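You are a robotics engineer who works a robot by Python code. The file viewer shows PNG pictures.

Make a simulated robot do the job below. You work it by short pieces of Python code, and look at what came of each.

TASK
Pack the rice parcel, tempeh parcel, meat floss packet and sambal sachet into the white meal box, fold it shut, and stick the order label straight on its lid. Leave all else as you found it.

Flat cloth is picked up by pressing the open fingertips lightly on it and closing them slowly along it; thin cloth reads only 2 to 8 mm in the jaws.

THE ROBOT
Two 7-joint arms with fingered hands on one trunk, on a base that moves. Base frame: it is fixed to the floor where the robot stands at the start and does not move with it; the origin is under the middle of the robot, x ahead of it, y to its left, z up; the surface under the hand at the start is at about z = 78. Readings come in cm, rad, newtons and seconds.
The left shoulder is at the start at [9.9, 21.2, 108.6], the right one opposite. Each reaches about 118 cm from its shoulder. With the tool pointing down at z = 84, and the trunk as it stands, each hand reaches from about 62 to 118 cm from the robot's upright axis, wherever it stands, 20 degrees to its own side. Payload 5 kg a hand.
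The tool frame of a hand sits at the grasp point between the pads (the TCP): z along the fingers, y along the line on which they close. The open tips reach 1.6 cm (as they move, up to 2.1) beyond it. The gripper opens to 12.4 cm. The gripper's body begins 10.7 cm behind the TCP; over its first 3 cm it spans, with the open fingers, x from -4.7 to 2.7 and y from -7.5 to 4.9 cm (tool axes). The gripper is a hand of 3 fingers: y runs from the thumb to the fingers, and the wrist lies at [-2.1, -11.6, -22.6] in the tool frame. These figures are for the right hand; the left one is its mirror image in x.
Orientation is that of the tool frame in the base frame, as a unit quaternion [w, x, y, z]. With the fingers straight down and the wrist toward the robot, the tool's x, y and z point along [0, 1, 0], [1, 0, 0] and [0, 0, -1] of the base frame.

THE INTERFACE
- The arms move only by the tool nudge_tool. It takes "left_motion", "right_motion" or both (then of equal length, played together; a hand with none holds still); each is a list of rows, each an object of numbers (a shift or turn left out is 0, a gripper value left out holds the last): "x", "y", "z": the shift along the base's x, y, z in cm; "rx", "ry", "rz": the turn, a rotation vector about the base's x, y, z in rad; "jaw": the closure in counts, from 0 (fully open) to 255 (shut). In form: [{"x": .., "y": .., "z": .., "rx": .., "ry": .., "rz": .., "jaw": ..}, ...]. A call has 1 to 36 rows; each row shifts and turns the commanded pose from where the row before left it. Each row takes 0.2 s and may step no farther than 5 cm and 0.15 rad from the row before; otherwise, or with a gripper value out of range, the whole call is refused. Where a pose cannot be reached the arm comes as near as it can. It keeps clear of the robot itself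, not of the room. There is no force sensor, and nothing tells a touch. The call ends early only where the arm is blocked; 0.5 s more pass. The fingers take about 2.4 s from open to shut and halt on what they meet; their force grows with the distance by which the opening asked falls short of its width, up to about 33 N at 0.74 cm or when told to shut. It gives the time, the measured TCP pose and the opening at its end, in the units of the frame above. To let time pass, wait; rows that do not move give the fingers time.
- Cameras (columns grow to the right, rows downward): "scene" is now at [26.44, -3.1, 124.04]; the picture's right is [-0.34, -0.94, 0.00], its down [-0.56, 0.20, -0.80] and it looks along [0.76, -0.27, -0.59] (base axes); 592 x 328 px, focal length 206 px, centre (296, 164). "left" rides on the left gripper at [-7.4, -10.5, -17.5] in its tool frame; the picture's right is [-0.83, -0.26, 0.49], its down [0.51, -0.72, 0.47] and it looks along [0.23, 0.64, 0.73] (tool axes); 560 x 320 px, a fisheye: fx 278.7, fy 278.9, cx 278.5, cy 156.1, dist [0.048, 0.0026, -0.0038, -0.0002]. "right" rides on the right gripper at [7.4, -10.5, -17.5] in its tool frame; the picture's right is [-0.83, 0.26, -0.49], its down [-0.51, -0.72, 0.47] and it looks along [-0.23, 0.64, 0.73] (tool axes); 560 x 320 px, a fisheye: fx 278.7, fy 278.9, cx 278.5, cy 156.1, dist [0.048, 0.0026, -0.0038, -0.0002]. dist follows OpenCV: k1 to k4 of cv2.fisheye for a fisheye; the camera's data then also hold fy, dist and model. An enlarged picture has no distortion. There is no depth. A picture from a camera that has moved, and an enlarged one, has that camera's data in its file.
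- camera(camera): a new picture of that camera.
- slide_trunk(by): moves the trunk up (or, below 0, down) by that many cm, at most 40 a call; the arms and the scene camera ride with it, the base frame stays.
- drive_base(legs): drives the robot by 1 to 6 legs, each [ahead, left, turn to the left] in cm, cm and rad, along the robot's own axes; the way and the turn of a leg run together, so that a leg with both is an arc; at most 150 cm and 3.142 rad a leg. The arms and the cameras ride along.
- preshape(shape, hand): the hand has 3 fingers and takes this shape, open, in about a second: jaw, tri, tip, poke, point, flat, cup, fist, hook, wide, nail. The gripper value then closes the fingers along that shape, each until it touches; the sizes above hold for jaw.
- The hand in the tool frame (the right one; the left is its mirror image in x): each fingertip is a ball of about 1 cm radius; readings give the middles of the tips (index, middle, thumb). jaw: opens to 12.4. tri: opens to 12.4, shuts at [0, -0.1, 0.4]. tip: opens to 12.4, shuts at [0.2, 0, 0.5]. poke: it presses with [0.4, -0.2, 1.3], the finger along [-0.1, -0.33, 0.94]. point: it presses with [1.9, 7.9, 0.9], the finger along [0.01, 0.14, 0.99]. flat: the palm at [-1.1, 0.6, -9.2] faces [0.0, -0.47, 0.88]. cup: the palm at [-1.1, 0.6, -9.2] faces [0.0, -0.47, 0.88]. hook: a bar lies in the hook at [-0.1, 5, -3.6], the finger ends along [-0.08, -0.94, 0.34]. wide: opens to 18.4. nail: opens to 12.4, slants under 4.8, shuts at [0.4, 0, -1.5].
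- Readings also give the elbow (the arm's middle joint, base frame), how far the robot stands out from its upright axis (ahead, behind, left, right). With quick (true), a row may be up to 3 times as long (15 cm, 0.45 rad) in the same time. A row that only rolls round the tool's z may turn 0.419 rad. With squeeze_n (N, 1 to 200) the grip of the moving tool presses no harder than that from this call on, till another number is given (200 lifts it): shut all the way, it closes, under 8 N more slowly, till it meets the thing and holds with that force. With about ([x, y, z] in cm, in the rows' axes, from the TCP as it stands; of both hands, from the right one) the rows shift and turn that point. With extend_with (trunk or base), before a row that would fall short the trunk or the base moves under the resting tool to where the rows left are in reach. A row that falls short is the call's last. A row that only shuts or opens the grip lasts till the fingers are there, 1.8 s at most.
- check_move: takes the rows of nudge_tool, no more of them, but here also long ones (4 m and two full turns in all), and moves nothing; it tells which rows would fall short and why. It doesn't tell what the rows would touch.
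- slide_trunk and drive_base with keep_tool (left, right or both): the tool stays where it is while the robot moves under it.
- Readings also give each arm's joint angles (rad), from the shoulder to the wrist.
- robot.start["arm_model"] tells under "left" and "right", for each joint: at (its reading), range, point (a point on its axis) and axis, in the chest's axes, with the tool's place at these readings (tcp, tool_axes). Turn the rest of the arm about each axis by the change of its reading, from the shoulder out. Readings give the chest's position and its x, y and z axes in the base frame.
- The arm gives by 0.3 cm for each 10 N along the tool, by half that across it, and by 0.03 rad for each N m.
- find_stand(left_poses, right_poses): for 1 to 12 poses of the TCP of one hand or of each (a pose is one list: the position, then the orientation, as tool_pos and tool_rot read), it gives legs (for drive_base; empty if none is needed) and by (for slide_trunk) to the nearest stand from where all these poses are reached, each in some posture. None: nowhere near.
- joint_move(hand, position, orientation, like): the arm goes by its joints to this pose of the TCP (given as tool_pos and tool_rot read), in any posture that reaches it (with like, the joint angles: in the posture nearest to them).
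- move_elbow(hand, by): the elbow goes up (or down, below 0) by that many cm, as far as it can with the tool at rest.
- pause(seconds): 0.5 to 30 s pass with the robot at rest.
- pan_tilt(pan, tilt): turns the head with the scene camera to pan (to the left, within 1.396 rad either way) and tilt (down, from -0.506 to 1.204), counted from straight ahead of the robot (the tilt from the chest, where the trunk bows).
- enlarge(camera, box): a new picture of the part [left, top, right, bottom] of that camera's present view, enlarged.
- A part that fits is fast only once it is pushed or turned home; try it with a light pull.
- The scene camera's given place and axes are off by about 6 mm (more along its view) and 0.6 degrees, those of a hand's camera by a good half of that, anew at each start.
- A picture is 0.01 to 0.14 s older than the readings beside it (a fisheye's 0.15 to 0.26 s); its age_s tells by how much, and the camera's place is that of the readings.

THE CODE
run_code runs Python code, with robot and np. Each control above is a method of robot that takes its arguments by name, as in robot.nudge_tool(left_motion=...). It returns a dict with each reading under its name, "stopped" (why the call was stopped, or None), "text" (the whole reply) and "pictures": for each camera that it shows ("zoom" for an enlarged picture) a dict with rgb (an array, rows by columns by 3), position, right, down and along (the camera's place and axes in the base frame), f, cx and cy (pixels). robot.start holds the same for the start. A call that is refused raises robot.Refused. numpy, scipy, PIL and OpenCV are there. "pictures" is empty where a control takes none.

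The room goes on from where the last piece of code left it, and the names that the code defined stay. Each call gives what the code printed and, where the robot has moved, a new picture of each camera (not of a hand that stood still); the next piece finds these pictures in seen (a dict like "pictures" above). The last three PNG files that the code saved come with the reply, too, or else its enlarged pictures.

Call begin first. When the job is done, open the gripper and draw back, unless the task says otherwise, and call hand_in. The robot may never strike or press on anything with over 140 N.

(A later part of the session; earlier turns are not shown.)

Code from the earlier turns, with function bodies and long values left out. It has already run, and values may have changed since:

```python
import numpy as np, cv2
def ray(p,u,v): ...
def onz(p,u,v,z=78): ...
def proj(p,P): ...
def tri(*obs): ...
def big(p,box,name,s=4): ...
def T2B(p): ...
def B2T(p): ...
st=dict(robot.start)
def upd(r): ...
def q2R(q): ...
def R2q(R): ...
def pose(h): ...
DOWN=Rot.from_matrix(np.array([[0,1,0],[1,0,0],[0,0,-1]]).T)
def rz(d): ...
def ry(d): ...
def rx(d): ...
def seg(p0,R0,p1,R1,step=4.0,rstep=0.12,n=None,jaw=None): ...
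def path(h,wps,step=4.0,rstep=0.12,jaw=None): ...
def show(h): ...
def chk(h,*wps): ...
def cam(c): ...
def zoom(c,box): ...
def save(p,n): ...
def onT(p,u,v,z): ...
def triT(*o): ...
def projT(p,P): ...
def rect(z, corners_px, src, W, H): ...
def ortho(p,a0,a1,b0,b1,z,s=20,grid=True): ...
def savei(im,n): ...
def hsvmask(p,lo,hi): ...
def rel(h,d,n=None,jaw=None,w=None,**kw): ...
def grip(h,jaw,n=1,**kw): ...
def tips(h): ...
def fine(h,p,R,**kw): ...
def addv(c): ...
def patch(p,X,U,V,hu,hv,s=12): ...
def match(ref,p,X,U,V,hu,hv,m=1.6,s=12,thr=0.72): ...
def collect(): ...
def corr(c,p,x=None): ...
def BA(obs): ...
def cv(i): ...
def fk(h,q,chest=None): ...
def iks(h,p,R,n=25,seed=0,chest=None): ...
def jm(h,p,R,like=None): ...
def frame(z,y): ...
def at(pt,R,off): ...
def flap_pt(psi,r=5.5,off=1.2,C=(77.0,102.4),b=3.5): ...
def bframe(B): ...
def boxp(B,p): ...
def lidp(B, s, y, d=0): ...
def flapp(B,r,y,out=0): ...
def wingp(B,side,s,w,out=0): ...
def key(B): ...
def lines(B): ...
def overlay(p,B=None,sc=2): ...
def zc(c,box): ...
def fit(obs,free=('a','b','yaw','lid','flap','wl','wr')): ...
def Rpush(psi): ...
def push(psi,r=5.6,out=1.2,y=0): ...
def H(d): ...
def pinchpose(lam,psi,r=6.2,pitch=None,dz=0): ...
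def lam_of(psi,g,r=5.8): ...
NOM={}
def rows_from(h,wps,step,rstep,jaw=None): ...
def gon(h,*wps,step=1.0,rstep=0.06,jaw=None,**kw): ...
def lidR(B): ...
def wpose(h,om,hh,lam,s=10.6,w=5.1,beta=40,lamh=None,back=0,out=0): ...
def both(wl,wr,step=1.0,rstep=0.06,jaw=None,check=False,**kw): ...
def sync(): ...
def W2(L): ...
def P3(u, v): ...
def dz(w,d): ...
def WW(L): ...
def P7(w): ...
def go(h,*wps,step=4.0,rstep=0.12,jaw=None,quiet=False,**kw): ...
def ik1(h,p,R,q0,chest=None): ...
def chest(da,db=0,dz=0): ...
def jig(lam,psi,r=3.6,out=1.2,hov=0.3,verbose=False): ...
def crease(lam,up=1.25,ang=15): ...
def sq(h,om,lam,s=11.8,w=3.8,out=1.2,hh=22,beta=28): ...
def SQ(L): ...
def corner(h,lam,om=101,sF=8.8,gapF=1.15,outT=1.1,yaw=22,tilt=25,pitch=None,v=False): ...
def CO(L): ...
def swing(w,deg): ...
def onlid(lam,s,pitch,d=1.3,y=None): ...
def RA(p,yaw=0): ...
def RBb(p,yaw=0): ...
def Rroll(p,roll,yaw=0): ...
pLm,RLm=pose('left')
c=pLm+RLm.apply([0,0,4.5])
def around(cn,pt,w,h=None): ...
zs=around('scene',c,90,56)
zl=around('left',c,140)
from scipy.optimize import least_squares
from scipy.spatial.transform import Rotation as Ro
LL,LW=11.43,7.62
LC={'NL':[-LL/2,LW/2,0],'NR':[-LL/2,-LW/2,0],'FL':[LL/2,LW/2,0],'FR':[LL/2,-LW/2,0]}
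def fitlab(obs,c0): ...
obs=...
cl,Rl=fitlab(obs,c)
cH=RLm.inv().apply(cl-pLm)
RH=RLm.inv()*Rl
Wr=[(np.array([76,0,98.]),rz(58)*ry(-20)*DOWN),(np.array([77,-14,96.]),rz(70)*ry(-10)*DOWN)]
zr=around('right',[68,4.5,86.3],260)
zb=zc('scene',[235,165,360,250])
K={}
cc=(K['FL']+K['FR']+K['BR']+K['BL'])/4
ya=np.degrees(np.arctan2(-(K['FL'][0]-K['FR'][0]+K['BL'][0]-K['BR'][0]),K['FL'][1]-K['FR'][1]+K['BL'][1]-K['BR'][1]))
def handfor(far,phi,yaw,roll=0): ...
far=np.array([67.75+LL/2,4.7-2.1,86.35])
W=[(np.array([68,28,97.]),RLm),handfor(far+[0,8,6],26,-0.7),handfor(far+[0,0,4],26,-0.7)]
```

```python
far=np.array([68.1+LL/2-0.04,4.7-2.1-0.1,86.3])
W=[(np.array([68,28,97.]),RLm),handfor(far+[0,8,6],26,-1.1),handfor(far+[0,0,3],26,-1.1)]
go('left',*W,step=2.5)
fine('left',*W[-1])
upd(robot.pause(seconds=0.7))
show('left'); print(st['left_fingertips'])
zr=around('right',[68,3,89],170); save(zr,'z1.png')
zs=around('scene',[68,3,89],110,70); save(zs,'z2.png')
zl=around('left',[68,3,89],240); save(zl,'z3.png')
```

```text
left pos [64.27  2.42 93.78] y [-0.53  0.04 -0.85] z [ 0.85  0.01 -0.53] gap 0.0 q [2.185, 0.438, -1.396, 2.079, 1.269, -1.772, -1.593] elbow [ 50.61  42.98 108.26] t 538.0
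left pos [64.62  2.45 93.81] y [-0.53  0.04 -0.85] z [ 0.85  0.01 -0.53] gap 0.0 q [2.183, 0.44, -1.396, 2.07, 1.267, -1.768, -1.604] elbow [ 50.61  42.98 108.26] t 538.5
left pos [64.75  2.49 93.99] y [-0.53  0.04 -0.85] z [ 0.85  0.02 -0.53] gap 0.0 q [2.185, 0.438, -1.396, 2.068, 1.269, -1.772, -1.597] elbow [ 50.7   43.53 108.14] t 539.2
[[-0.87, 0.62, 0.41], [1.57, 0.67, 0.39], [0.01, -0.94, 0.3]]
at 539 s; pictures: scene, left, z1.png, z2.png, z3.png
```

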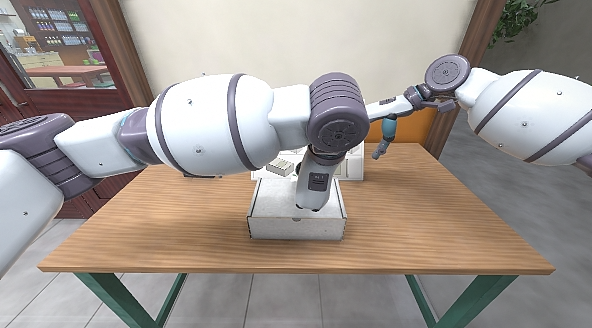

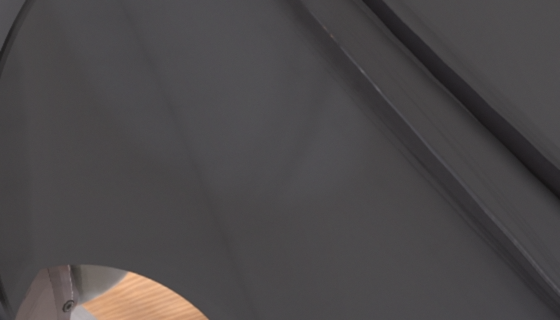

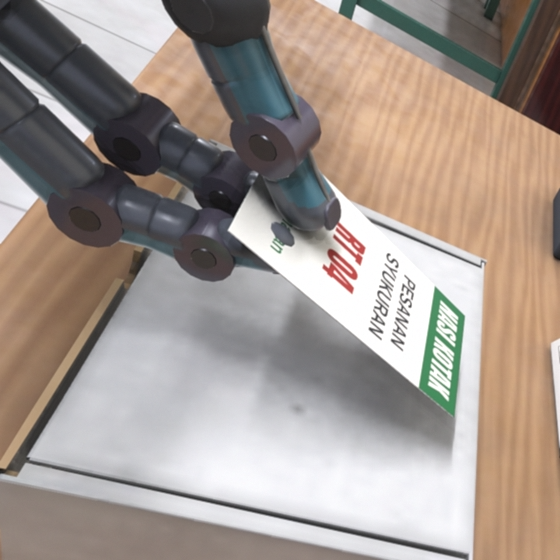

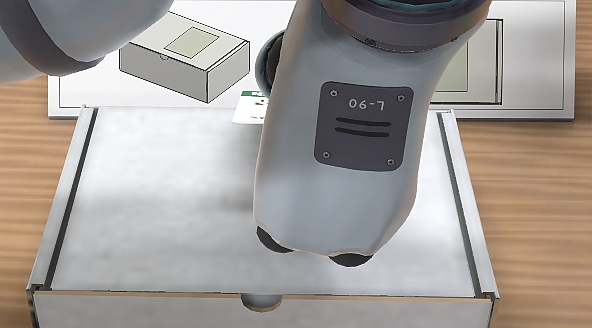

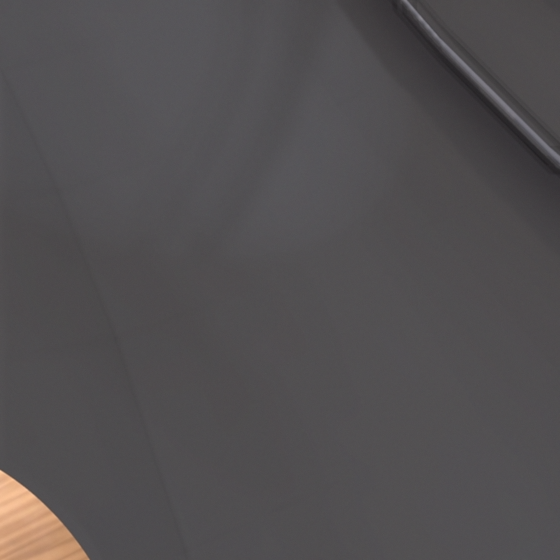

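```python
print(st['stands out'], st['robot x, y, heading'], st['chest position'])
pL,RLn=pose('left'); qL=np.array(st['left_joint angles'])
for da in (0,-8,-14):
    print(da, ik1('left',pL,RLn,qL,chest(da)))
```

```text
[86.4, 29.7, 45.9, 66.2] [-1.96, 5.98, -0.303] [5.6, 3.13, 109.79]
0 (0.0, 0.45, array([ 2.43,  0.45, -1.64,  2.07,  1.4 , -1.55, -1.54]))
-8 (0.0, 0.49, array([ 2.39,  0.43, -1.64,  1.87,  1.37, -1.52, -1.71]))
-14 (0.0, 0.51, array([ 2.36,  0.39, -1.63,  1.71,  1.36, -1.5 , -1.84]))
at 539 s; pictures: none, as the robot has not moved
```

```python
r=upd(robot.drive_base(legs=[[-10,0,0]],keep_tool='both')); print(r['stopped'] if r else st['stopped'])
show('left')
r=upd(robot.move_elbow(hand='left',by=7)); print(st['stopped'])
show('left'); show('right'); print(st['robot x, y, heading'])
pl=cam('left'); save(pl,'l.png')
```

```text
None
left pos [64.88  2.42 93.79] y [-0.53  0.04 -0.85] z [ 0.85  0.01 -0.53] gap 0.0 q [2.185, 0.41, -1.408, 1.822, 1.227, -1.691, -1.805] elbow [ 41.27  42.02 108.96] t 541.9
None
left pos [64.7   2.45 93.86] y [-0.53  0.04 -0.85] z [ 0.85  0.01 -0.53] gap 0.0 q [2.375, 0.419, -1.623, 1.822, 1.361, -1.522, -1.754] elbow [ 40.25  42.36 116.08] t 543.2
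right pos [ 77.36 -14.25  96.05] y [0.34 0.92 0.18] z [ 0.06  0.17 -0.98] gap 6.2 q [2.073, 0.719, -1.154, 1.227, 1.923, -1.237, -0.771] elbow [ 34.56 -45.47 104.81] t 543.2
[-11.87, 8.66, -0.3]
at 543 s; pictures: scene, l.png
```

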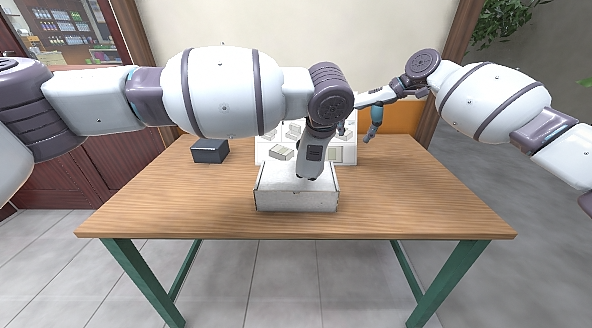

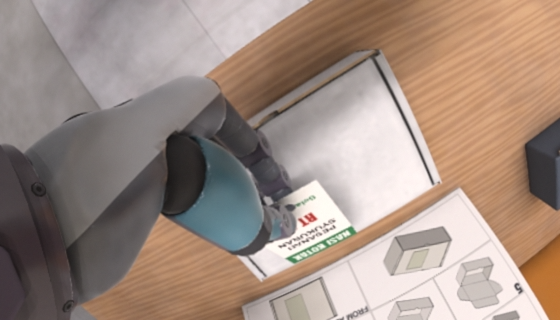

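```python
upd(robot.pause(seconds=0.5))
zr=around('right',[68,3,88],210); save(zr,'z1.png')
zl=zc('left',[215,40,465,290]); save(zl,'z3.png')
zs=around('scene',[68,3,87],100,60); save(zs,'z2.png')
```

```text
at 544 s; pictures: scene, z1.png, z3.png, z2.png
```

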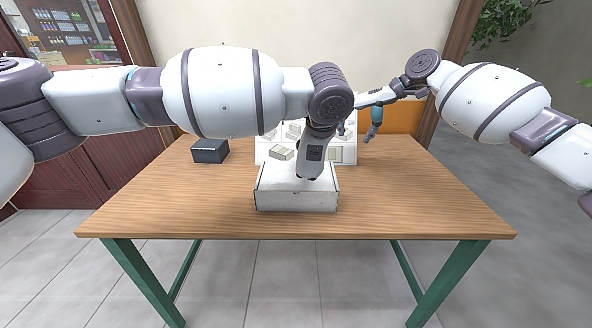

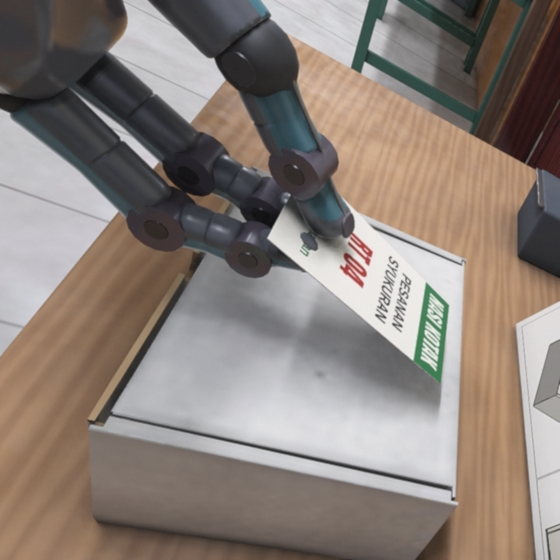

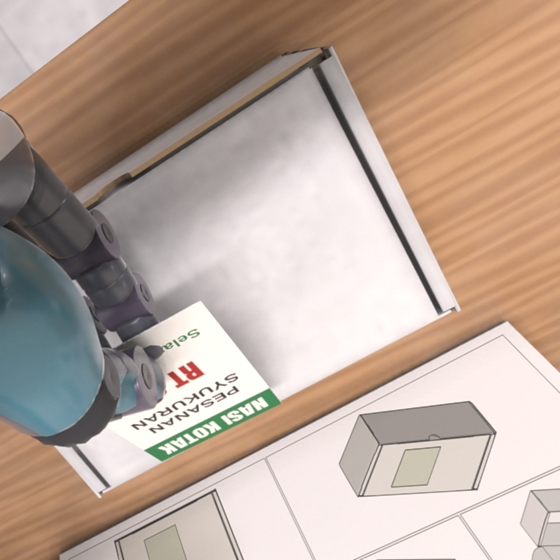

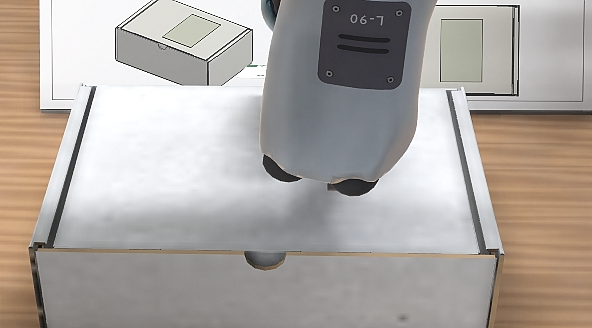

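```python
obs=[(zl,{'FL':(282,403),'FR':(163,461),'NL':(199,300)}),(zr,{'NR':(267,237),'FR':(440,383),'FL':(448,303)})]
cl,Rl=fitlab(obs,np.array([68,2.5,92.]))
pL,RLn=pose('left'); print('pred',np.round(pL+RLn.apply(cH),2),np.round((RLn*RH).as_euler('ZYX',degrees=True),1))
for k in LC: print(k,np.round(cl+Rl.apply(LC[k]),2))
LD={'FL':[-8,11.25,0],'FR':[-8,-11.25,0],'BR':[8,-11.25,0],'BL':[8,11.25,0]}
def fitlid(obs,z=None):
    def res(x):
        R=Ro.from_euler('ZYX',[x[3],x[4],0],degrees=True); r=[]
        for p,d in obs:
            for k,uv in d.items():
                r+=list(np.array(projT(p,x[:3]+R.apply(LD[k]))).ravel()-uv)
        return np.array(r)
    s=least_squares(res,[68,4.7,86.2,0,0]); print('lid',np.round(s.x,2),np.round(s.fun,1)); return s.x
oL=(zl,{'FL':(311,70),'BL':(438,314),'BR':(110,487)}); oR=(zr,{'FR':(111,413),'BR':(452,487),'BL':(462,266)}); oS=(zs,{'FL':(53,246),'FR':(479,253),'BR':(446,90),'BL':(96,86)})
fitlid([oL,oR]); fitlid([oL]); fitlid([oR]); fitlid([oL,oR,oS])
print(triT((zl,438,314),(zr,462,266)),triT((zl,110,487),(zr,452,487)))
```

```text
centre [68.81  2.36 91.74] yaw,pitch,roll [-1.2 27.3  0.2] res [ 0.4 -0.4  0.9  1.6  1.   1.1 -1.5  0.7 -0.3 -0.5 -1.9  0.8]
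pred [68.68  2.58 91.81] [-1.1 25.9  0. ]
NL [63.82  6.27 94.38]
NR [63.65 -1.35 94.35]
FL [73.97  6.06 89.13]
FR [73.8  -1.56 89.11]
lid [67.98  4.71 86.14 -0.72 -0.66] [-1.   0.2 -0.8  3.4  3.7 -1.  -0.9 -0.5 -0.4 -1.  -1.8  0.3]
lid [67.83  4.61 86.62 -0.43  1.82] [ 0.1 -1.9 -1.9  2.2  2.   0.1]
lid [68.05  4.67 86.16 -0.96 -0.98] [-0.3  0.   0.4 -0.5 -0.2  0.8]
lid [67.98  4.74 86.13 -0.78 -0.81] [-0.5  0.  -0.3  3.5  3.8 -1.  -1.  -0.7 -0.5 -1.4 -1.6  0.1  1.2  0.6  0.1 -0.2 -1.3  0.3  1.8  0.2]
(array([76.2 , 16.07, 86.1 ]), [0.13, 0.13]) (array([75.75, -6.82, 86.35]), [0.06, 0.06])
at 544 s; pictures: none, as the robot has not moved
```

```python
cH=RLn.inv().apply(cl-pL); RH=RLn.inv()*Rl
far=np.array([73.68,2.55,86.22])
fine('left',*handfor(far+[0,0,1.5],27,-0.8),step=1.0)
fine('left',*handfor(far+[0,0,0.5],27,-0.8),step=0.5)
fine('left',*handfor(far+[0,0,-0.05],27,-0.8),step=0.3)
upd(robot.pause(seconds=0.5)); show('left'); print(handfor(far,27,-0.8)[0])
zr=around('right',[68,3,88],170); save(zr,'z1.png')
zl=zc('left',[215,90,415,290]); save(zl,'z3.png')
```

```text
left pos [64.44  2.67 92.37] y [-0.52  0.03 -0.85] z [ 0.85  0.02 -0.52] gap 0.0 q [2.356, 0.431, -1.632, 1.847, 1.33, -1.508, -1.726] elbow [ 40.07  42.85 115.04] t 545.1
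left pos [64.66  2.73 91.51] y [-0.53  0.03 -0.85] z [ 0.85  0.02 -0.53] gap 0.0 q [2.344, 0.429, -1.637, 1.841, 1.321, -1.504, -1.73] elbow [ 40.28  42.79 114.31] t 546.5
left pos [64.33  2.54 90.92] y [-0.53  0.03 -0.85] z [ 0.85  0.02 -0.52] gap 0.0 q [2.346, 0.426, -1.662, 1.843, 1.316, -1.484, -1.717] elbow [ 40.54  42.56 114.9 ] t 548.1
left pos [64.33  2.54 90.92] y [-0.53  0.03 -0.85] z [ 0.85  0.02 -0.52] gap 0.0 q [2.346, 0.426, -1.662, 1.843, 1.318, -1.484, -1.717] elbow [ 40.54  42.56 114.9 ] t 548.6
[64.46  2.68 90.92]
at 549 s; pictures: scene, left, z1.png, z3.png
```

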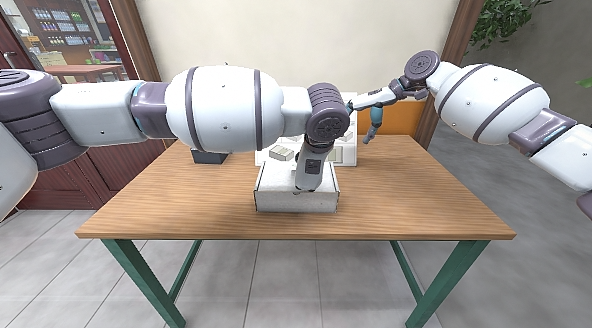

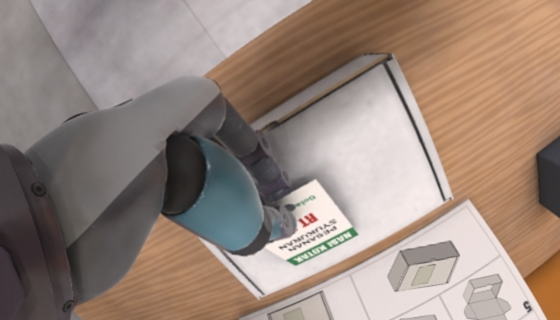

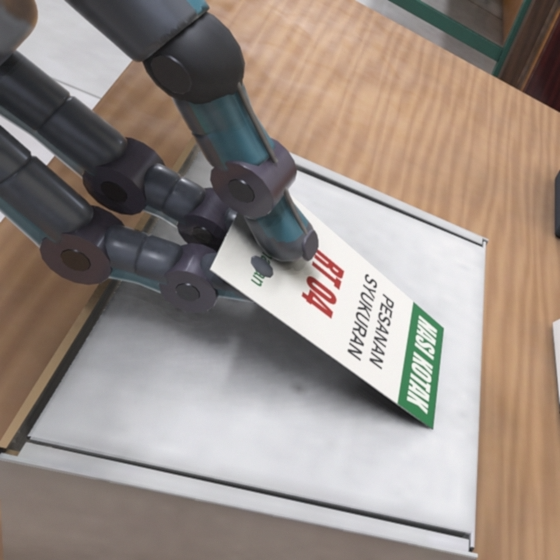

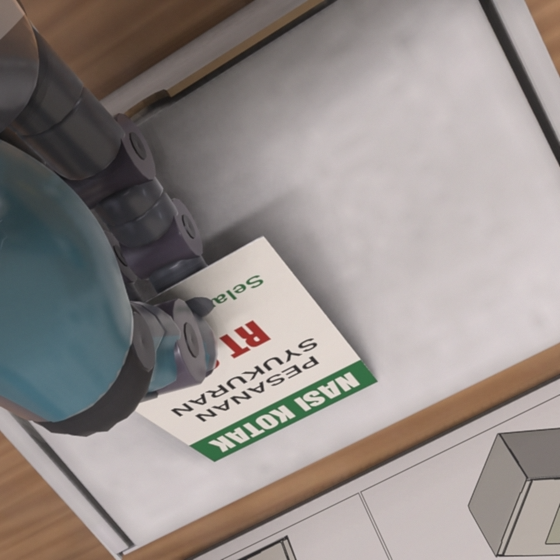

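```python
grip('left',255,2,squeeze_n=4)
grip('left',245,2)
grip('left',232,2)
upd(robot.pause(seconds=0.5)); show('left')
zr=around('right',[68,3,88],170); save(zr,'z1.png')
zl=zc('left',[215,90,415,290]); save(zl,'z3.png')
```

```text
left gap 0.0 tips [[-0.89, 0.66, 0.34], [1.5, 0.7, 0.39], [-0.02, -0.99, 0.34]]
left gap 0.45 tips [[-0.8, 1.11, 0.49], [1.5, 1.15, 0.48], [0.01, -1.31, 0.43]]
left gap 1.01 tips [[-0.79, 1.47, 0.47], [1.56, 1.51, 0.44], [-0.02, -1.62, 0.36]]
left pos [64.33  2.54 90.92] y [-0.53  0.03 -0.85] z [ 0.85  0.02 -0.52] gap 1.01 q [2.346, 0.426, -1.662, 1.843, 1.318, -1.484, -1.719] elbow [ 40.54  42.56 114.9 ] t 552.2
at 552 s; pictures: scene, left, z1.png, z3.png
```

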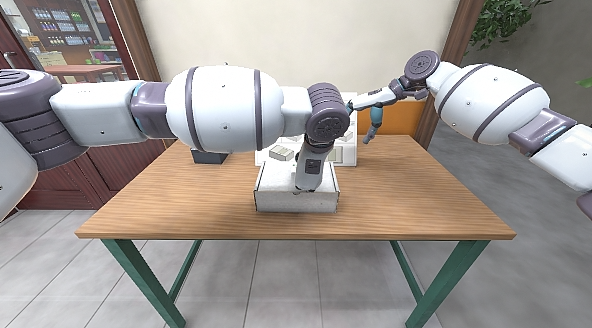

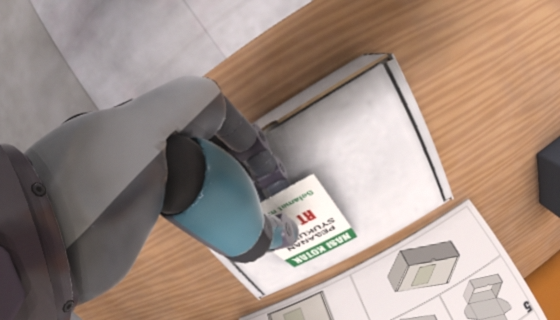

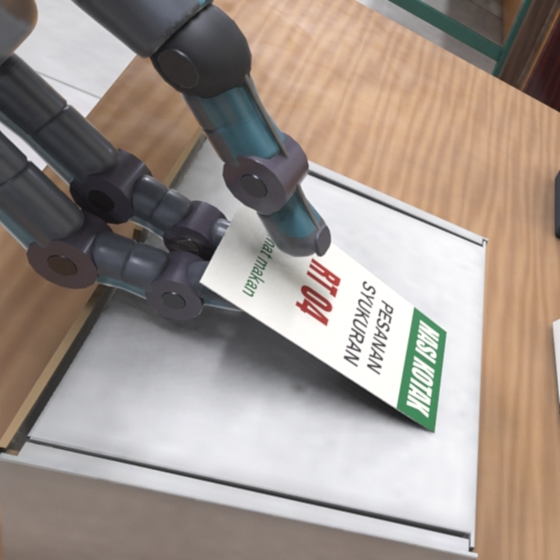

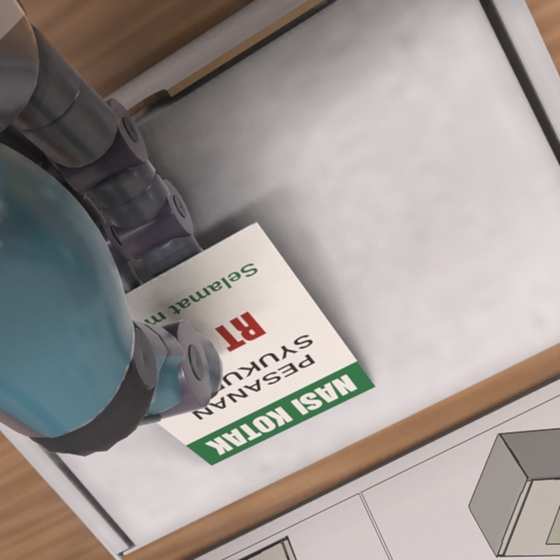

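```python
sync(); P1,R1=NOM['left']
gon('left',*[(P1+[-0.2*i,0.003*i,0],R1) for i in range(1,5)])
upd(robot.pause(seconds=0.5)); show('left')
zr=around('right',[68,3,88],170); save(zr,'z1.png')
zl=zc('left',[215,90,415,290]); save(zl,'z3.png')
```

```text
left pos [63.61  2.67 91.01] y [-0.53  0.03 -0.85] z [ 0.85  0.02 -0.53] gap 1.01 q [2.347, 0.429, -1.658, 1.864, 1.318, -1.491, -1.703] elbow [ 40.39  42.71 114.89] t 553.4
  dev [0.07 0.12 0.09] [ 0.08  0.01 -0.14] [[-0.79, 1.47, 0.47], [1.56, 1.51, 0.44], [-0.02, -1.62, 0.36]]
left pos [63.62  2.67 91.  ] y [-0.53  0.03 -0.85] z [ 0.85  0.02 -0.52] gap 1.01 q [2.347, 0.429, -1.658, 1.864, 1.318, -1.491, -1.703] elbow [ 40.39  42.71 114.89] t 553.9
at 554 s; pictures: scene, left, z1.png, z3.png
```

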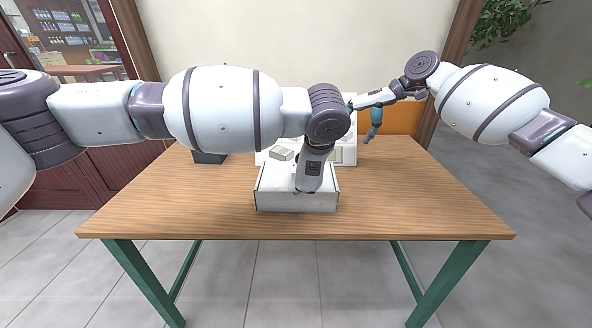

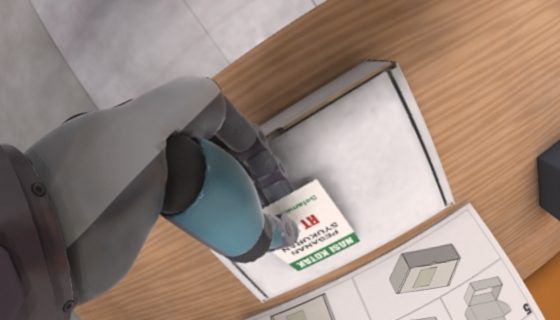

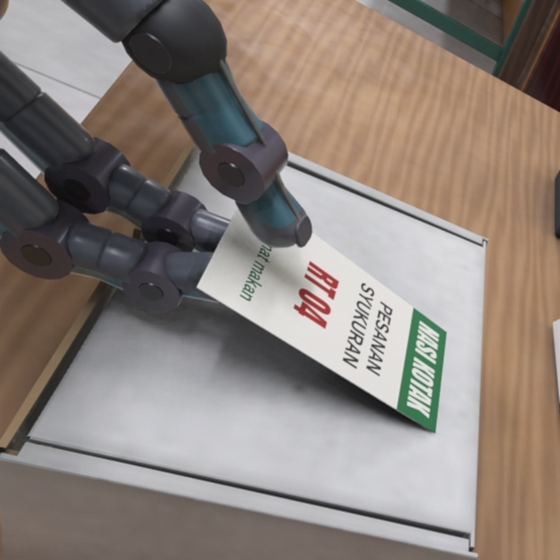

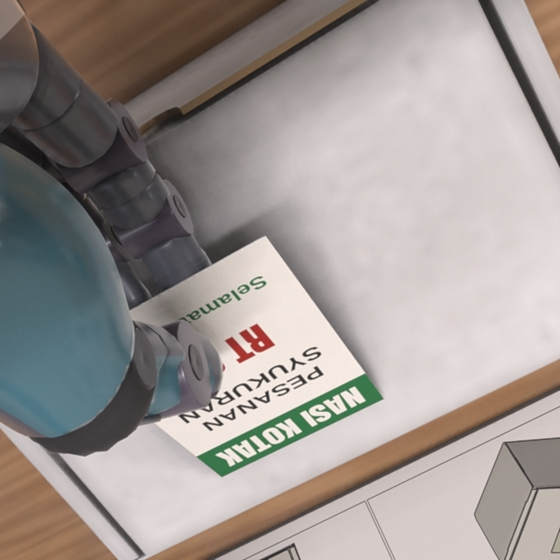

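```python
wp=[(P1+[-0.8-0.15*i,0.012+0.002*i,-0.05*min(i,10)],R1) for i in range(1,19)]
gon('left',*wp)
upd(robot.pause(seconds=0.7)); show('left')
zr=around('right',[68,3,87],190); save(zr,'z1.png')
zl=zc('left',[215,70,435,290]); save(zl,'z3.png')
```

```text
left pos [61.11  2.77 90.34] y [-0.53  0.03 -0.85] z [ 0.85  0.02 -0.53] gap 1.01 q [2.342, 0.445, -1.656, 1.934, 1.307, -1.506, -1.649] elbow [ 40.15  43.51 114.69] t 557.8
  dev [ 0.27  0.19 -0.08] [ 0.08  0.01 -0.14] [[-0.79, 1.47, 0.47], [1.56, 1.51, 0.44], [-0.02, -1.62, 0.36]]
left pos [61.11  2.77 90.35] y [-0.53  0.03 -0.85] z [ 0.85  0.02 -0.52] gap 1.01 q [2.342, 0.445, -1.656, 1.934, 1.307, -1.506, -1.651] elbow [ 40.15  43.51 114.69] t 558.5
at 559 s; pictures: scene, left, z1.png, z3.png
```

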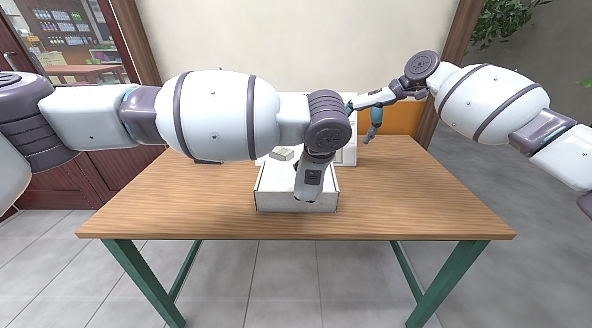

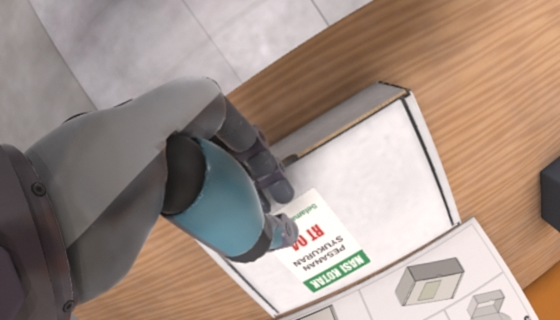

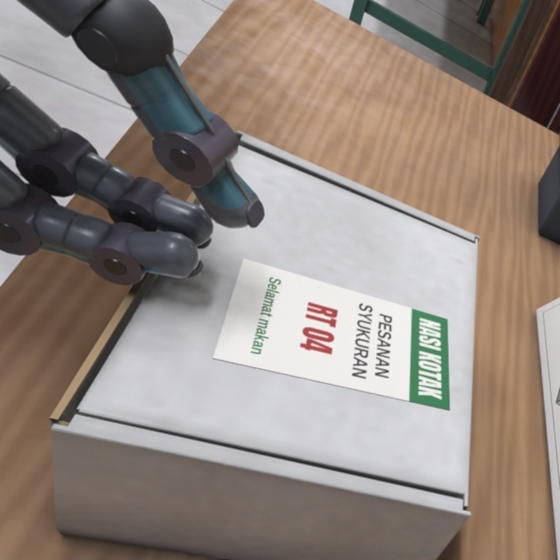

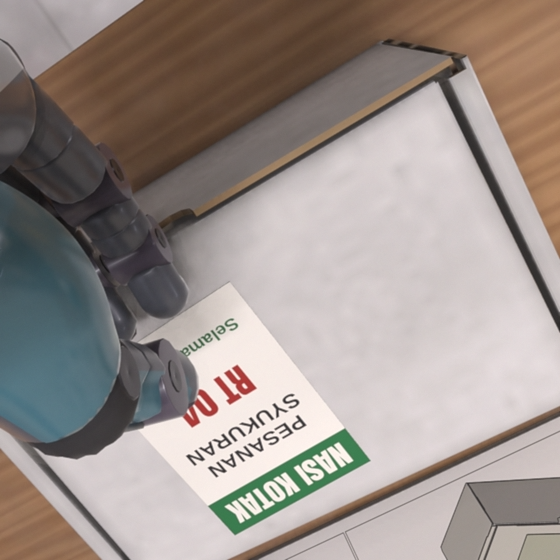

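```python
obs=[(zl,{'FL':(370,461),'FR':(235,535),'NL':(232,282)}),(zr,{'NR':(214,358),'NL':(244,259),'FR':(450,410),'FL':(448,315)})]
cl,Rl=fitlab(obs,np.array([68,2.5,86.2]))
fitlab(obs[1:],np.array([68,2.5,86.2]))
x=fitlid([(zr,{'FR':(77,411),'BR':(464,496),'BL':(475,243),'FL':(238,144)}),(zl,{'FL':(434,84)})])
print(rz(-x[3]).apply(cl-x[:3]))
for k,uv in obs[1][1].items(): print(k,np.round(onT(zr,*uv,86.15),2))
```

```text
centre [68.91  2.08 86.3 ] yaw,pitch,roll [ 3.3 -1.2  0.1] res [ 2.2  1.   1.1  0.5  0.1  0.3 -1.5  0.5 -1.1 -0.7 -0.3 -0.2 -0.7  3.4]
centre [68.94  2.24 86.22] yaw,pitch,roll [ 3.3 -1.9  0.9] res [-0.2  1.   0.2 -1.  -0.1 -1.4  0.2  1.4]
lid [68.05  4.64 86.18 -0.89 -0.87] [-0.4  0.2  0.6 -1.6 -0.2  1.8 -2.9  0.9  1.4  1.3]
[ 0.9  -2.55  0.12]
NR [63.47 -1.98 86.15]
NL [63.04  5.56 86.15]
FR [74.95 -1.15 86.15]
FL [74.52  6.91 86.15]
at 559 s; pictures: none, as the robot has not moved
```

```python
pL,RLn=pose('left')
W=[(pL+[-1,0,4],RLn),(np.array([64,16,99.]),RBb(32,-8)),(np.array([70,30,100.]),Rroll(50,130,-10)),(np.array([74,28,100.]),Rroll(72,85,-10)),(np.array([77,22,96.]),rz(-80)*ry(-12)*DOWN)]
r=chk('left',*W)
if 'every row is in reach' in r['text']:
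    go('left',*W)
upd(robot.pause(seconds=0.5))
```

```text
every row is in reach
left fingertips at the last pose, as now bent (base frame): [[78.8, -4.0, 95.9], [81.1, -4.3, 95.9], [80.1, -1.1, 95.4]]
left pos [76.87 21.86 95.88] y [ 0.16 -0.96  0.21] z [ 0.04 -0.21 -0.98] gap 1.02 q [2.199, 0.677, -1.412, 1.124, 2.224, -1.234, -1.049] elbow [ 35.33  53.48 109.39] t 564.8
at 565 s; pictures: scene, left
```

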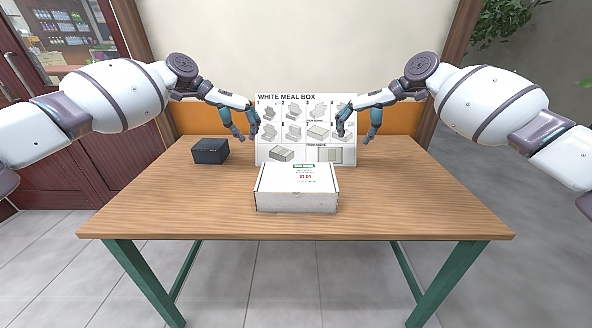

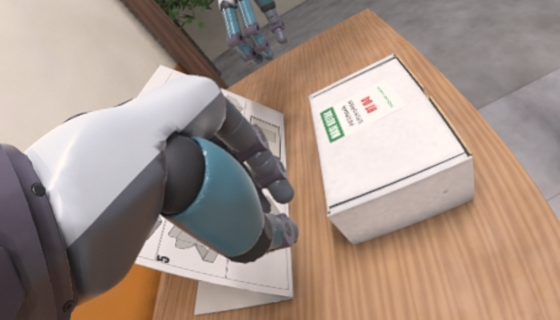

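```python
Rn=rz(89)*ry(-10)*DOWN
W=[(np.array([70,-8,95.]),Rn),(np.array([64.5,-1.0,91.]),Rn)]
r=chk('right',*W)
go('right',*W)
grip('right',200,2,squeeze_n=15)
upd(robot.pause(seconds=0.5))
print(tips('right'))
zs=around('scene',[65,0,89],60,36); save(zs,'z2.png')
zl=around('left',[66,1,88],130); save(zl,'z3.png')
zr=around('right',[66,1,88],200); save(zr,'z1.png')
```

```text
every row is in reach
right fingertips at the last pose, as now bent (base frame): [[61.8, -16.5, 91.3], [64.1, -17.2, 91.5], [60.0, -24.4, 90.0]]
right pos [64.46 -0.9  91.07] y [0.02 0.98 0.17] z [ 0.01  0.17 -0.99] gap 6.21 q [1.97, 0.709, -1.171, 1.569, 1.948, -1.206, -0.782] elbow [ 34.44 -45.14 101.37] t 567.0
right gap 2.81 tips [[0.79, 2.33, 0.51], [-1.56, 2.21, 0.4], [0.03, -2.31, 0.3]]
[[63.74  1.49 90.98]
 [66.08  1.31 91.07]
 [64.44 -3.21 90.2 ]]
at 569 s; pictures: scene, right, z2.png, z3.png, z1.png
```

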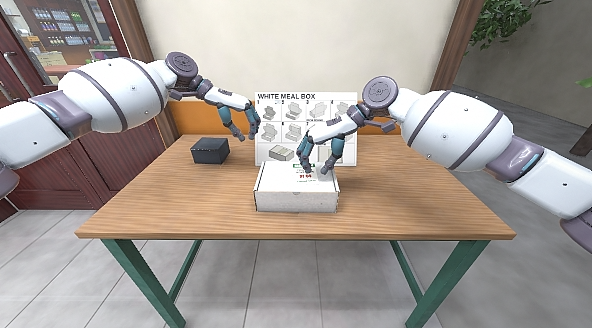

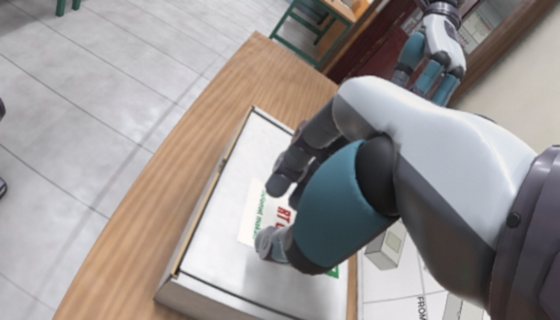

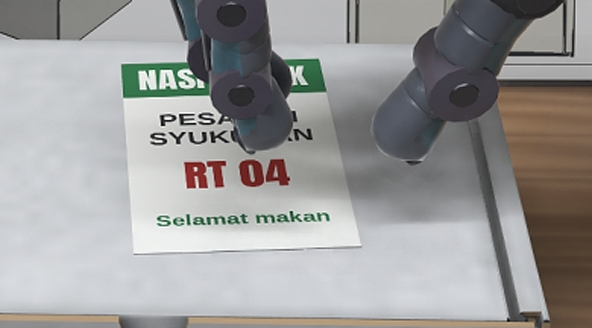

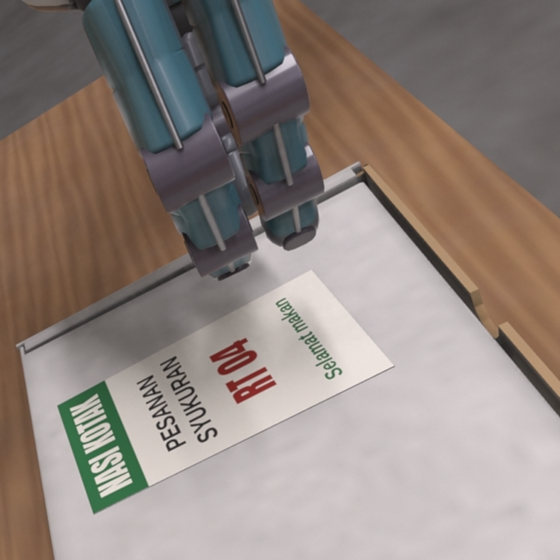

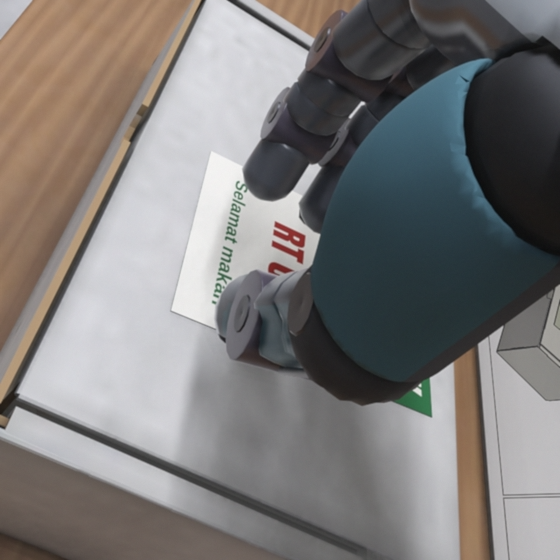

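```python
Pn=np.array([64.4,-0.6,88.1])
fine('right',Pn+[0,0,1.0],Rn,step=1)
fine('right',Pn+[0,0,0.3],Rn,step=0.4)
sync()
gon('right',(Pn+[0,0,0.0],Rn))
upd(robot.pause(seconds=0.5)); show('right'); print(tips('right'))
zs=around('scene',[65,0,87],60,36); save(zs,'z2.png')
zl=around('left',[66,1,87],130); save(zl,'z3.png')
zr=around('right',[64,-1,87],130); save(zr,'z1.png')
```

```text
right pos [64.36 -0.39 89.09] y [0.03 0.99 0.17] z [ 0.01  0.17 -0.99] gap 2.71 q [1.948, 0.703, -1.176, 1.573, 1.923, -1.187, -0.778] elbow [ 34.   -44.73 100.35] t 570.7
right pos [64.34 -0.72 88.35] y [0.01 0.99 0.17] z [ 0.    0.17 -0.99] gap 2.81 q [1.93, 0.707, -1.171, 1.573, 1.929, -1.183, -0.801] elbow [ 33.89 -45.06  99.84] t 572.1
right pos [64.36 -0.67 88.37] y [0.02 0.99 0.17] z [ 0.01  0.17 -0.99] gap 2.72 q [1.93, 0.705, -1.171, 1.569, 1.925, -1.185, -0.799] elbow [ 33.98 -44.55  99.74] t 572.6
  dev [-0.04 -0.07  0.27] [-0.21 -0.12 -0.08] [[0.79, 2.33, 0.51], [-1.56, 2.21, 0.4], [0.04, -2.38, 0.4]]
right pos [64.53 -0.6  88.24] y [0.01 0.99 0.17] z [ 0.    0.17 -0.99] gap 2.72 q [1.932, 0.703, -1.173, 1.569, 1.923, -1.187, -0.798] elbow [ 33.98 -44.55  99.74] t 573.1
[[63.78  1.79 88.13]
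 [66.12  1.62 88.22]
 [64.46 -2.88 87.44]]
at 573 s; pictures: scene, right, z2.png, z3.png, z1.png
```

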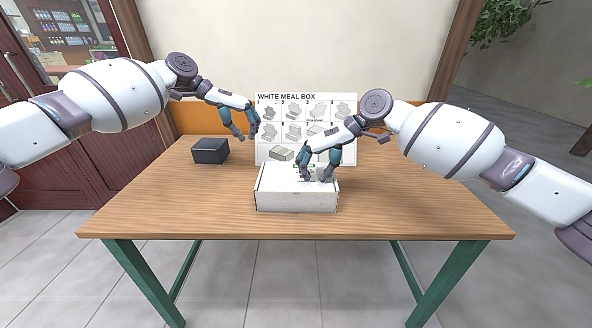

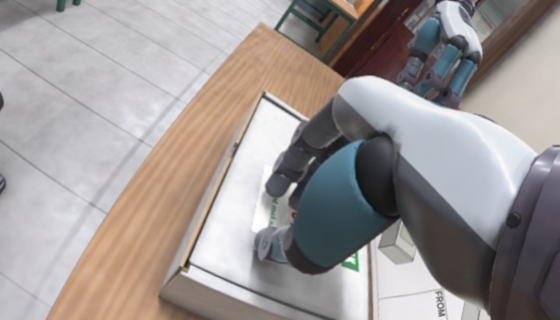

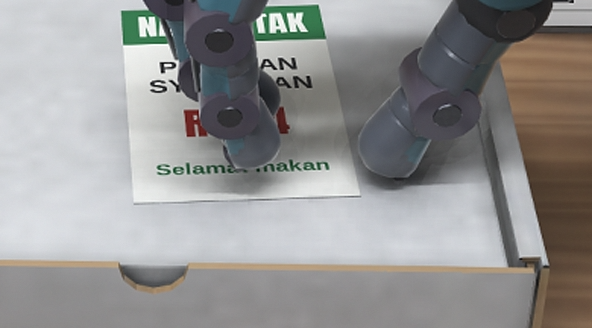

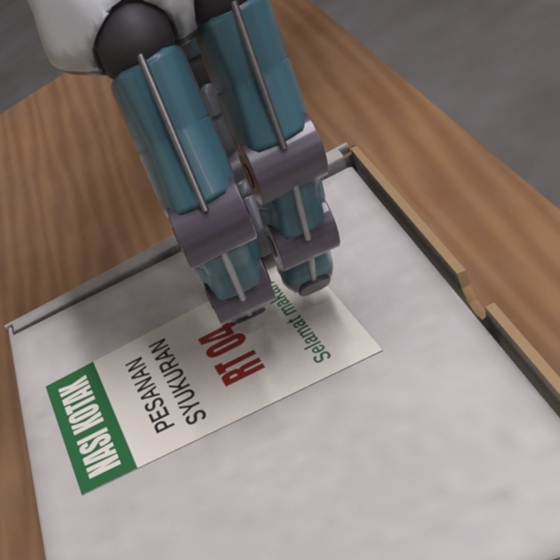

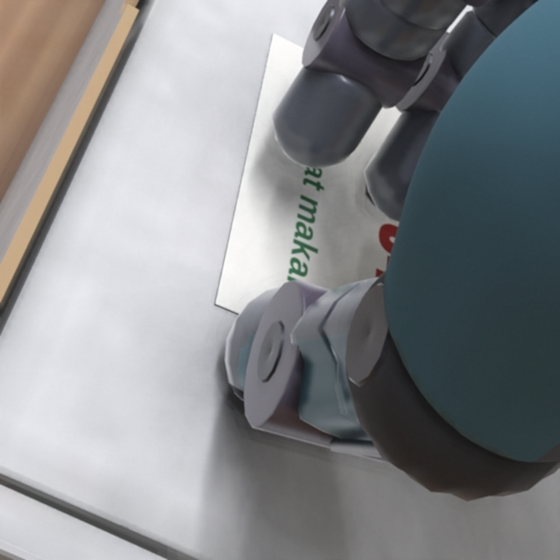

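```python
gon('right',*[(Pn+[0,0.2*i,-0.12],Rn) for i in range(0,9)])
upd(robot.pause(seconds=0.5)); show('right'); print(tips('right'))
zs=around('scene',[65,0,87],60,36); save(zs,'z2.png')
zl=around('left',[66,1,87],130); save(zl,'z3.png')
zr=around('right',[64,-1,87],130); save(zr,'z1.png')
```

```text
right pos [64.59  0.62 88.4 ] y [0.02 0.99 0.17] z [ 0.01  0.17 -0.99] gap 2.62 q [1.943, 0.684, -1.189, 1.564, 1.915, -1.176, -0.782] elbow [ 34.56 -43.9  100.03] t 575.4
  dev [ 0.19 -0.38  0.42] [-0.44 -0.15 -0.08] [[0.79, 2.33, 0.51], [-1.56, 2.21, 0.4], [-0.09, -2.39, 0.39]]
right pos [64.68  0.79 88.3 ] y [0.02 0.99 0.17] z [ 0.01  0.17 -0.99] gap 2.63 q [1.943, 0.682, -1.189, 1.564, 1.915, -1.175, -0.782] elbow [ 34.37 -43.72 100.1 ] t 576.1
[[63.94  3.19 88.18]
 [66.28  3.01 88.28]
 [64.63 -1.43 87.55]]
at 576 s; pictures: scene, right, z2.png, z3.png, z1.png
```

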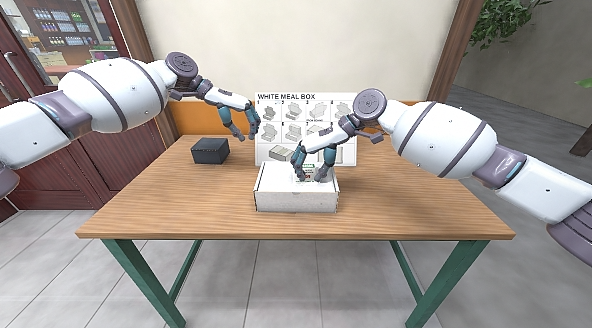

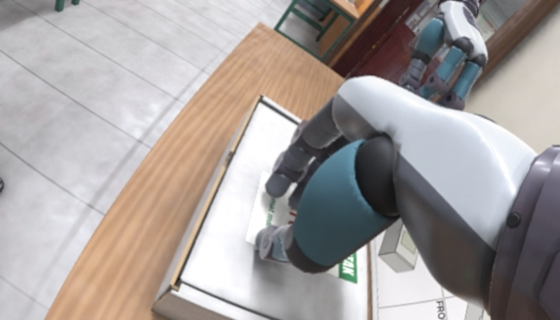

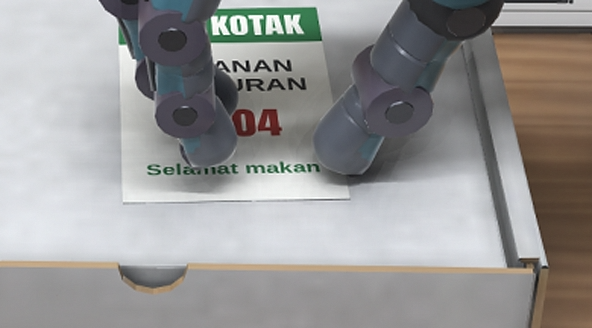

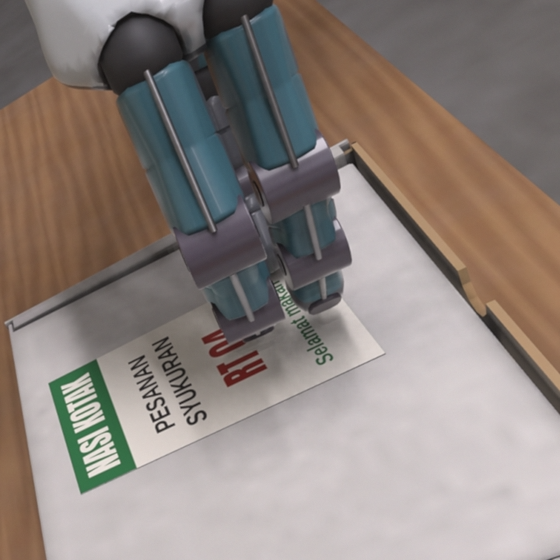

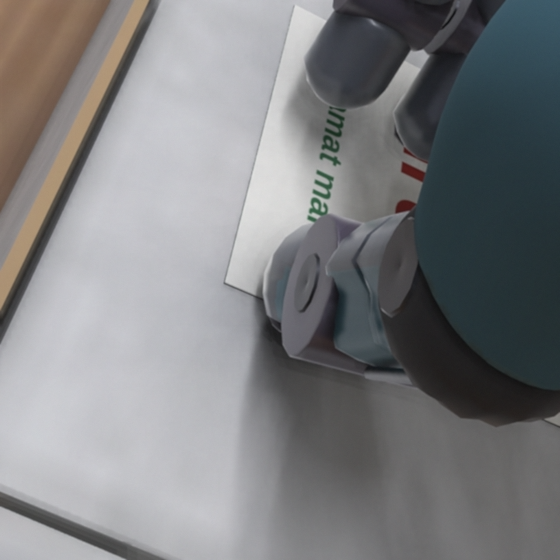

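```python
def ang(p,u1,u2,z1,z2=None):
    A=onT(p,*u1,z1);B=onT(p,*u2,z1 if z2 is None else z2); d=B-A
    return np.round(A[:2],2),np.round(B[:2],2),round((np.degrees(np.arctan2(d[1],d[0]))+45)%90-45,2)
print('scene near edge',ang(zs,(123,202),(350,199),86.1))
print('scene right edge',ang(zs,(350,199),(317,8),86.1,86.3))
print('scene front wall',ang(zs,(0,264),(533,271),86.3))
print('left: left edge',ang(zl,(385,353),(81,493),86.1,86.3))
print('left: far edge',ang(zl,(81,493),(49,382),86.3))
print('left: hinge',ang(zl,(45,559),(10,330),86.35))
print('right: near edge',ang(zr,(224,283),(294,6),86.1))
print('right: front wall',ang(zr,(0,320),(150,0),86.3))
```

```text
scene near edge (array([62.81,  5.89]), array([63.04, -1.67]), np.float64(1.71))
scene right edge (array([63.04, -1.67]), array([74.66, -1.34]), np.float64(1.62))
scene front wall (array([59.36,  9.71]), array([59.16, -7.1 ]), np.float64(-0.67))
left: left edge (array([62.82,  5.61]), array([74.26,  5.87]), np.float64(1.3))
left: far edge (array([74.26,  5.87]), array([74.53, -1.81]), np.float64(2.08))
left: hinge (array([76.12,  8.46]), array([75.85, -7.24]), np.float64(-0.99))
right: near edge (array([63.46, -1.74]), array([63.21,  5.87]), np.float64(1.92))
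right: front wall (array([59.82, -4.27]), array([59.9 ,  3.56]), np.float64(-0.62))
at 576 s; pictures: none, as the robot has not moved
```

```python
gon('right',*[(Pn+[0,1.6+0.17*i,-0.12],Rn) for i in range(1,4)])
upd(robot.pause(seconds=0.7)); show('right'); print(tips('right'))
zs=around('scene',[66,1,87],60,36); save(zs,'z2.png')
zl=around('left',[66,1,87],130); save(zl,'z3.png')
zr=around('right',[64,-1,87],130); save(zr,'z1.png')
```

```text
right pos [64.49  1.43 88.41] y [0.02 0.99 0.17] z [ 0.01  0.17 -0.99] gap 2.62 q [1.943, 0.674, -1.189, 1.564, 1.909, -1.171, -0.775] elbow [ 34.93 -43.56 100.09] t 577.2
  dev [ 0.09 -0.08  0.43] [-0.33 -0.13 -0.08] [[0.79, 2.33, 0.51], [-1.56, 2.21, 0.4], [-0.01, -2.43, 0.4]]
right pos [64.48  1.47 88.41] y [0.02 0.99 0.17] z [ 0.01  0.17 -0.99] gap 2.65 q [1.943, 0.674, -1.189, 1.566, 1.909, -1.171, -0.775] elbow [ 34.83 -43.53  99.76] t 577.9
[[63.74  3.87 88.3 ]
 [66.09  3.69 88.39]
 [64.45 -0.86 87.61]]
at 578 s; pictures: scene, right, z2.png, z3.png, z1.png
```

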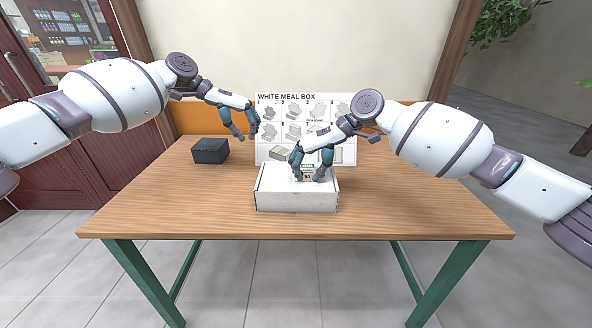

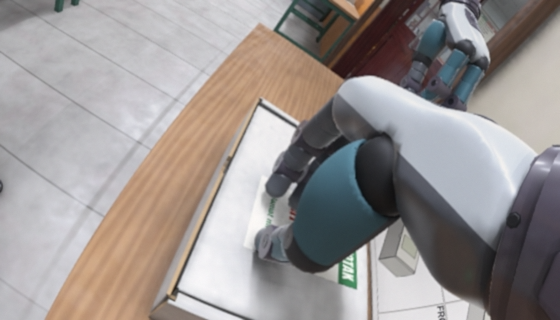

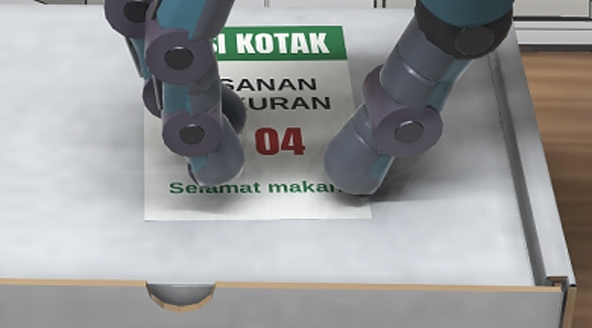

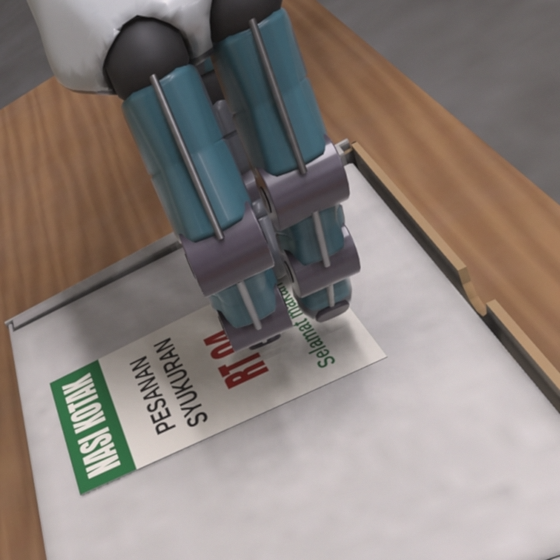

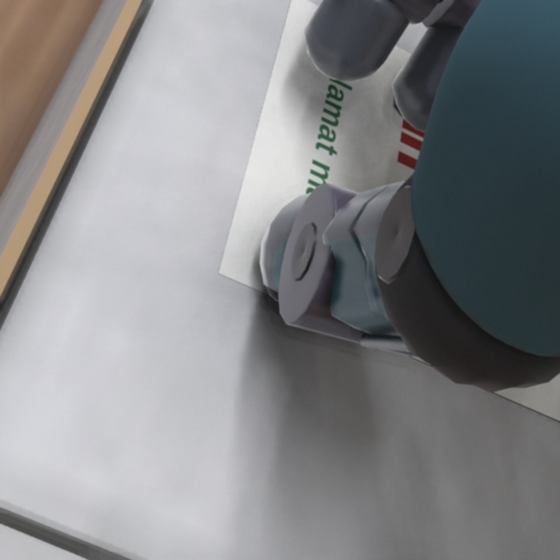

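```python
p0=NOM['right'][0]
gon('right',(p0+[0,0,1],Rn),(p0+[0,0,4],Rn))
go('right',(np.array([77,-12,96.]),rz(70)*ry(-10)*DOWN))
upd(robot.pause(seconds=0.7))
zs=around('scene',[68,4.5,86.3],100,60); save(zs,'z2.png')
zl=around('left',[68,4,86.3],200); save(zl,'z3.png')
zr=around('right',[68,3,86.3],200); save(zr,'z1.png')
```

```text
right pos [64.48  1.59 91.86] y [0.01 0.98 0.18] z [ 0.    0.18 -0.98] gap 2.63 q [1.984, 0.672, -1.175, 1.566, 1.934, -1.197, -0.747] elbow [ 35.12 -43.28 101.41] t 579.1
  dev [ 0.08  0.08 -0.12] [0.11 0.03 0.16] [[0.79, 2.33, 0.51], [-1.56, 2.21, 0.4], [-0.01, -2.43, 0.4]]
right pos [ 76.98 -12.04  95.89] y [0.34 0.92 0.18] z [ 0.06  0.17 -0.98] gap 2.63 q [2.053, 0.705, -1.143, 1.257, 1.897, -1.216, -0.737] elbow [ 34.66 -45.03 104.78] t 580.6
at 581 s; pictures: scene, right, z2.png, z3.png, z1.png
```

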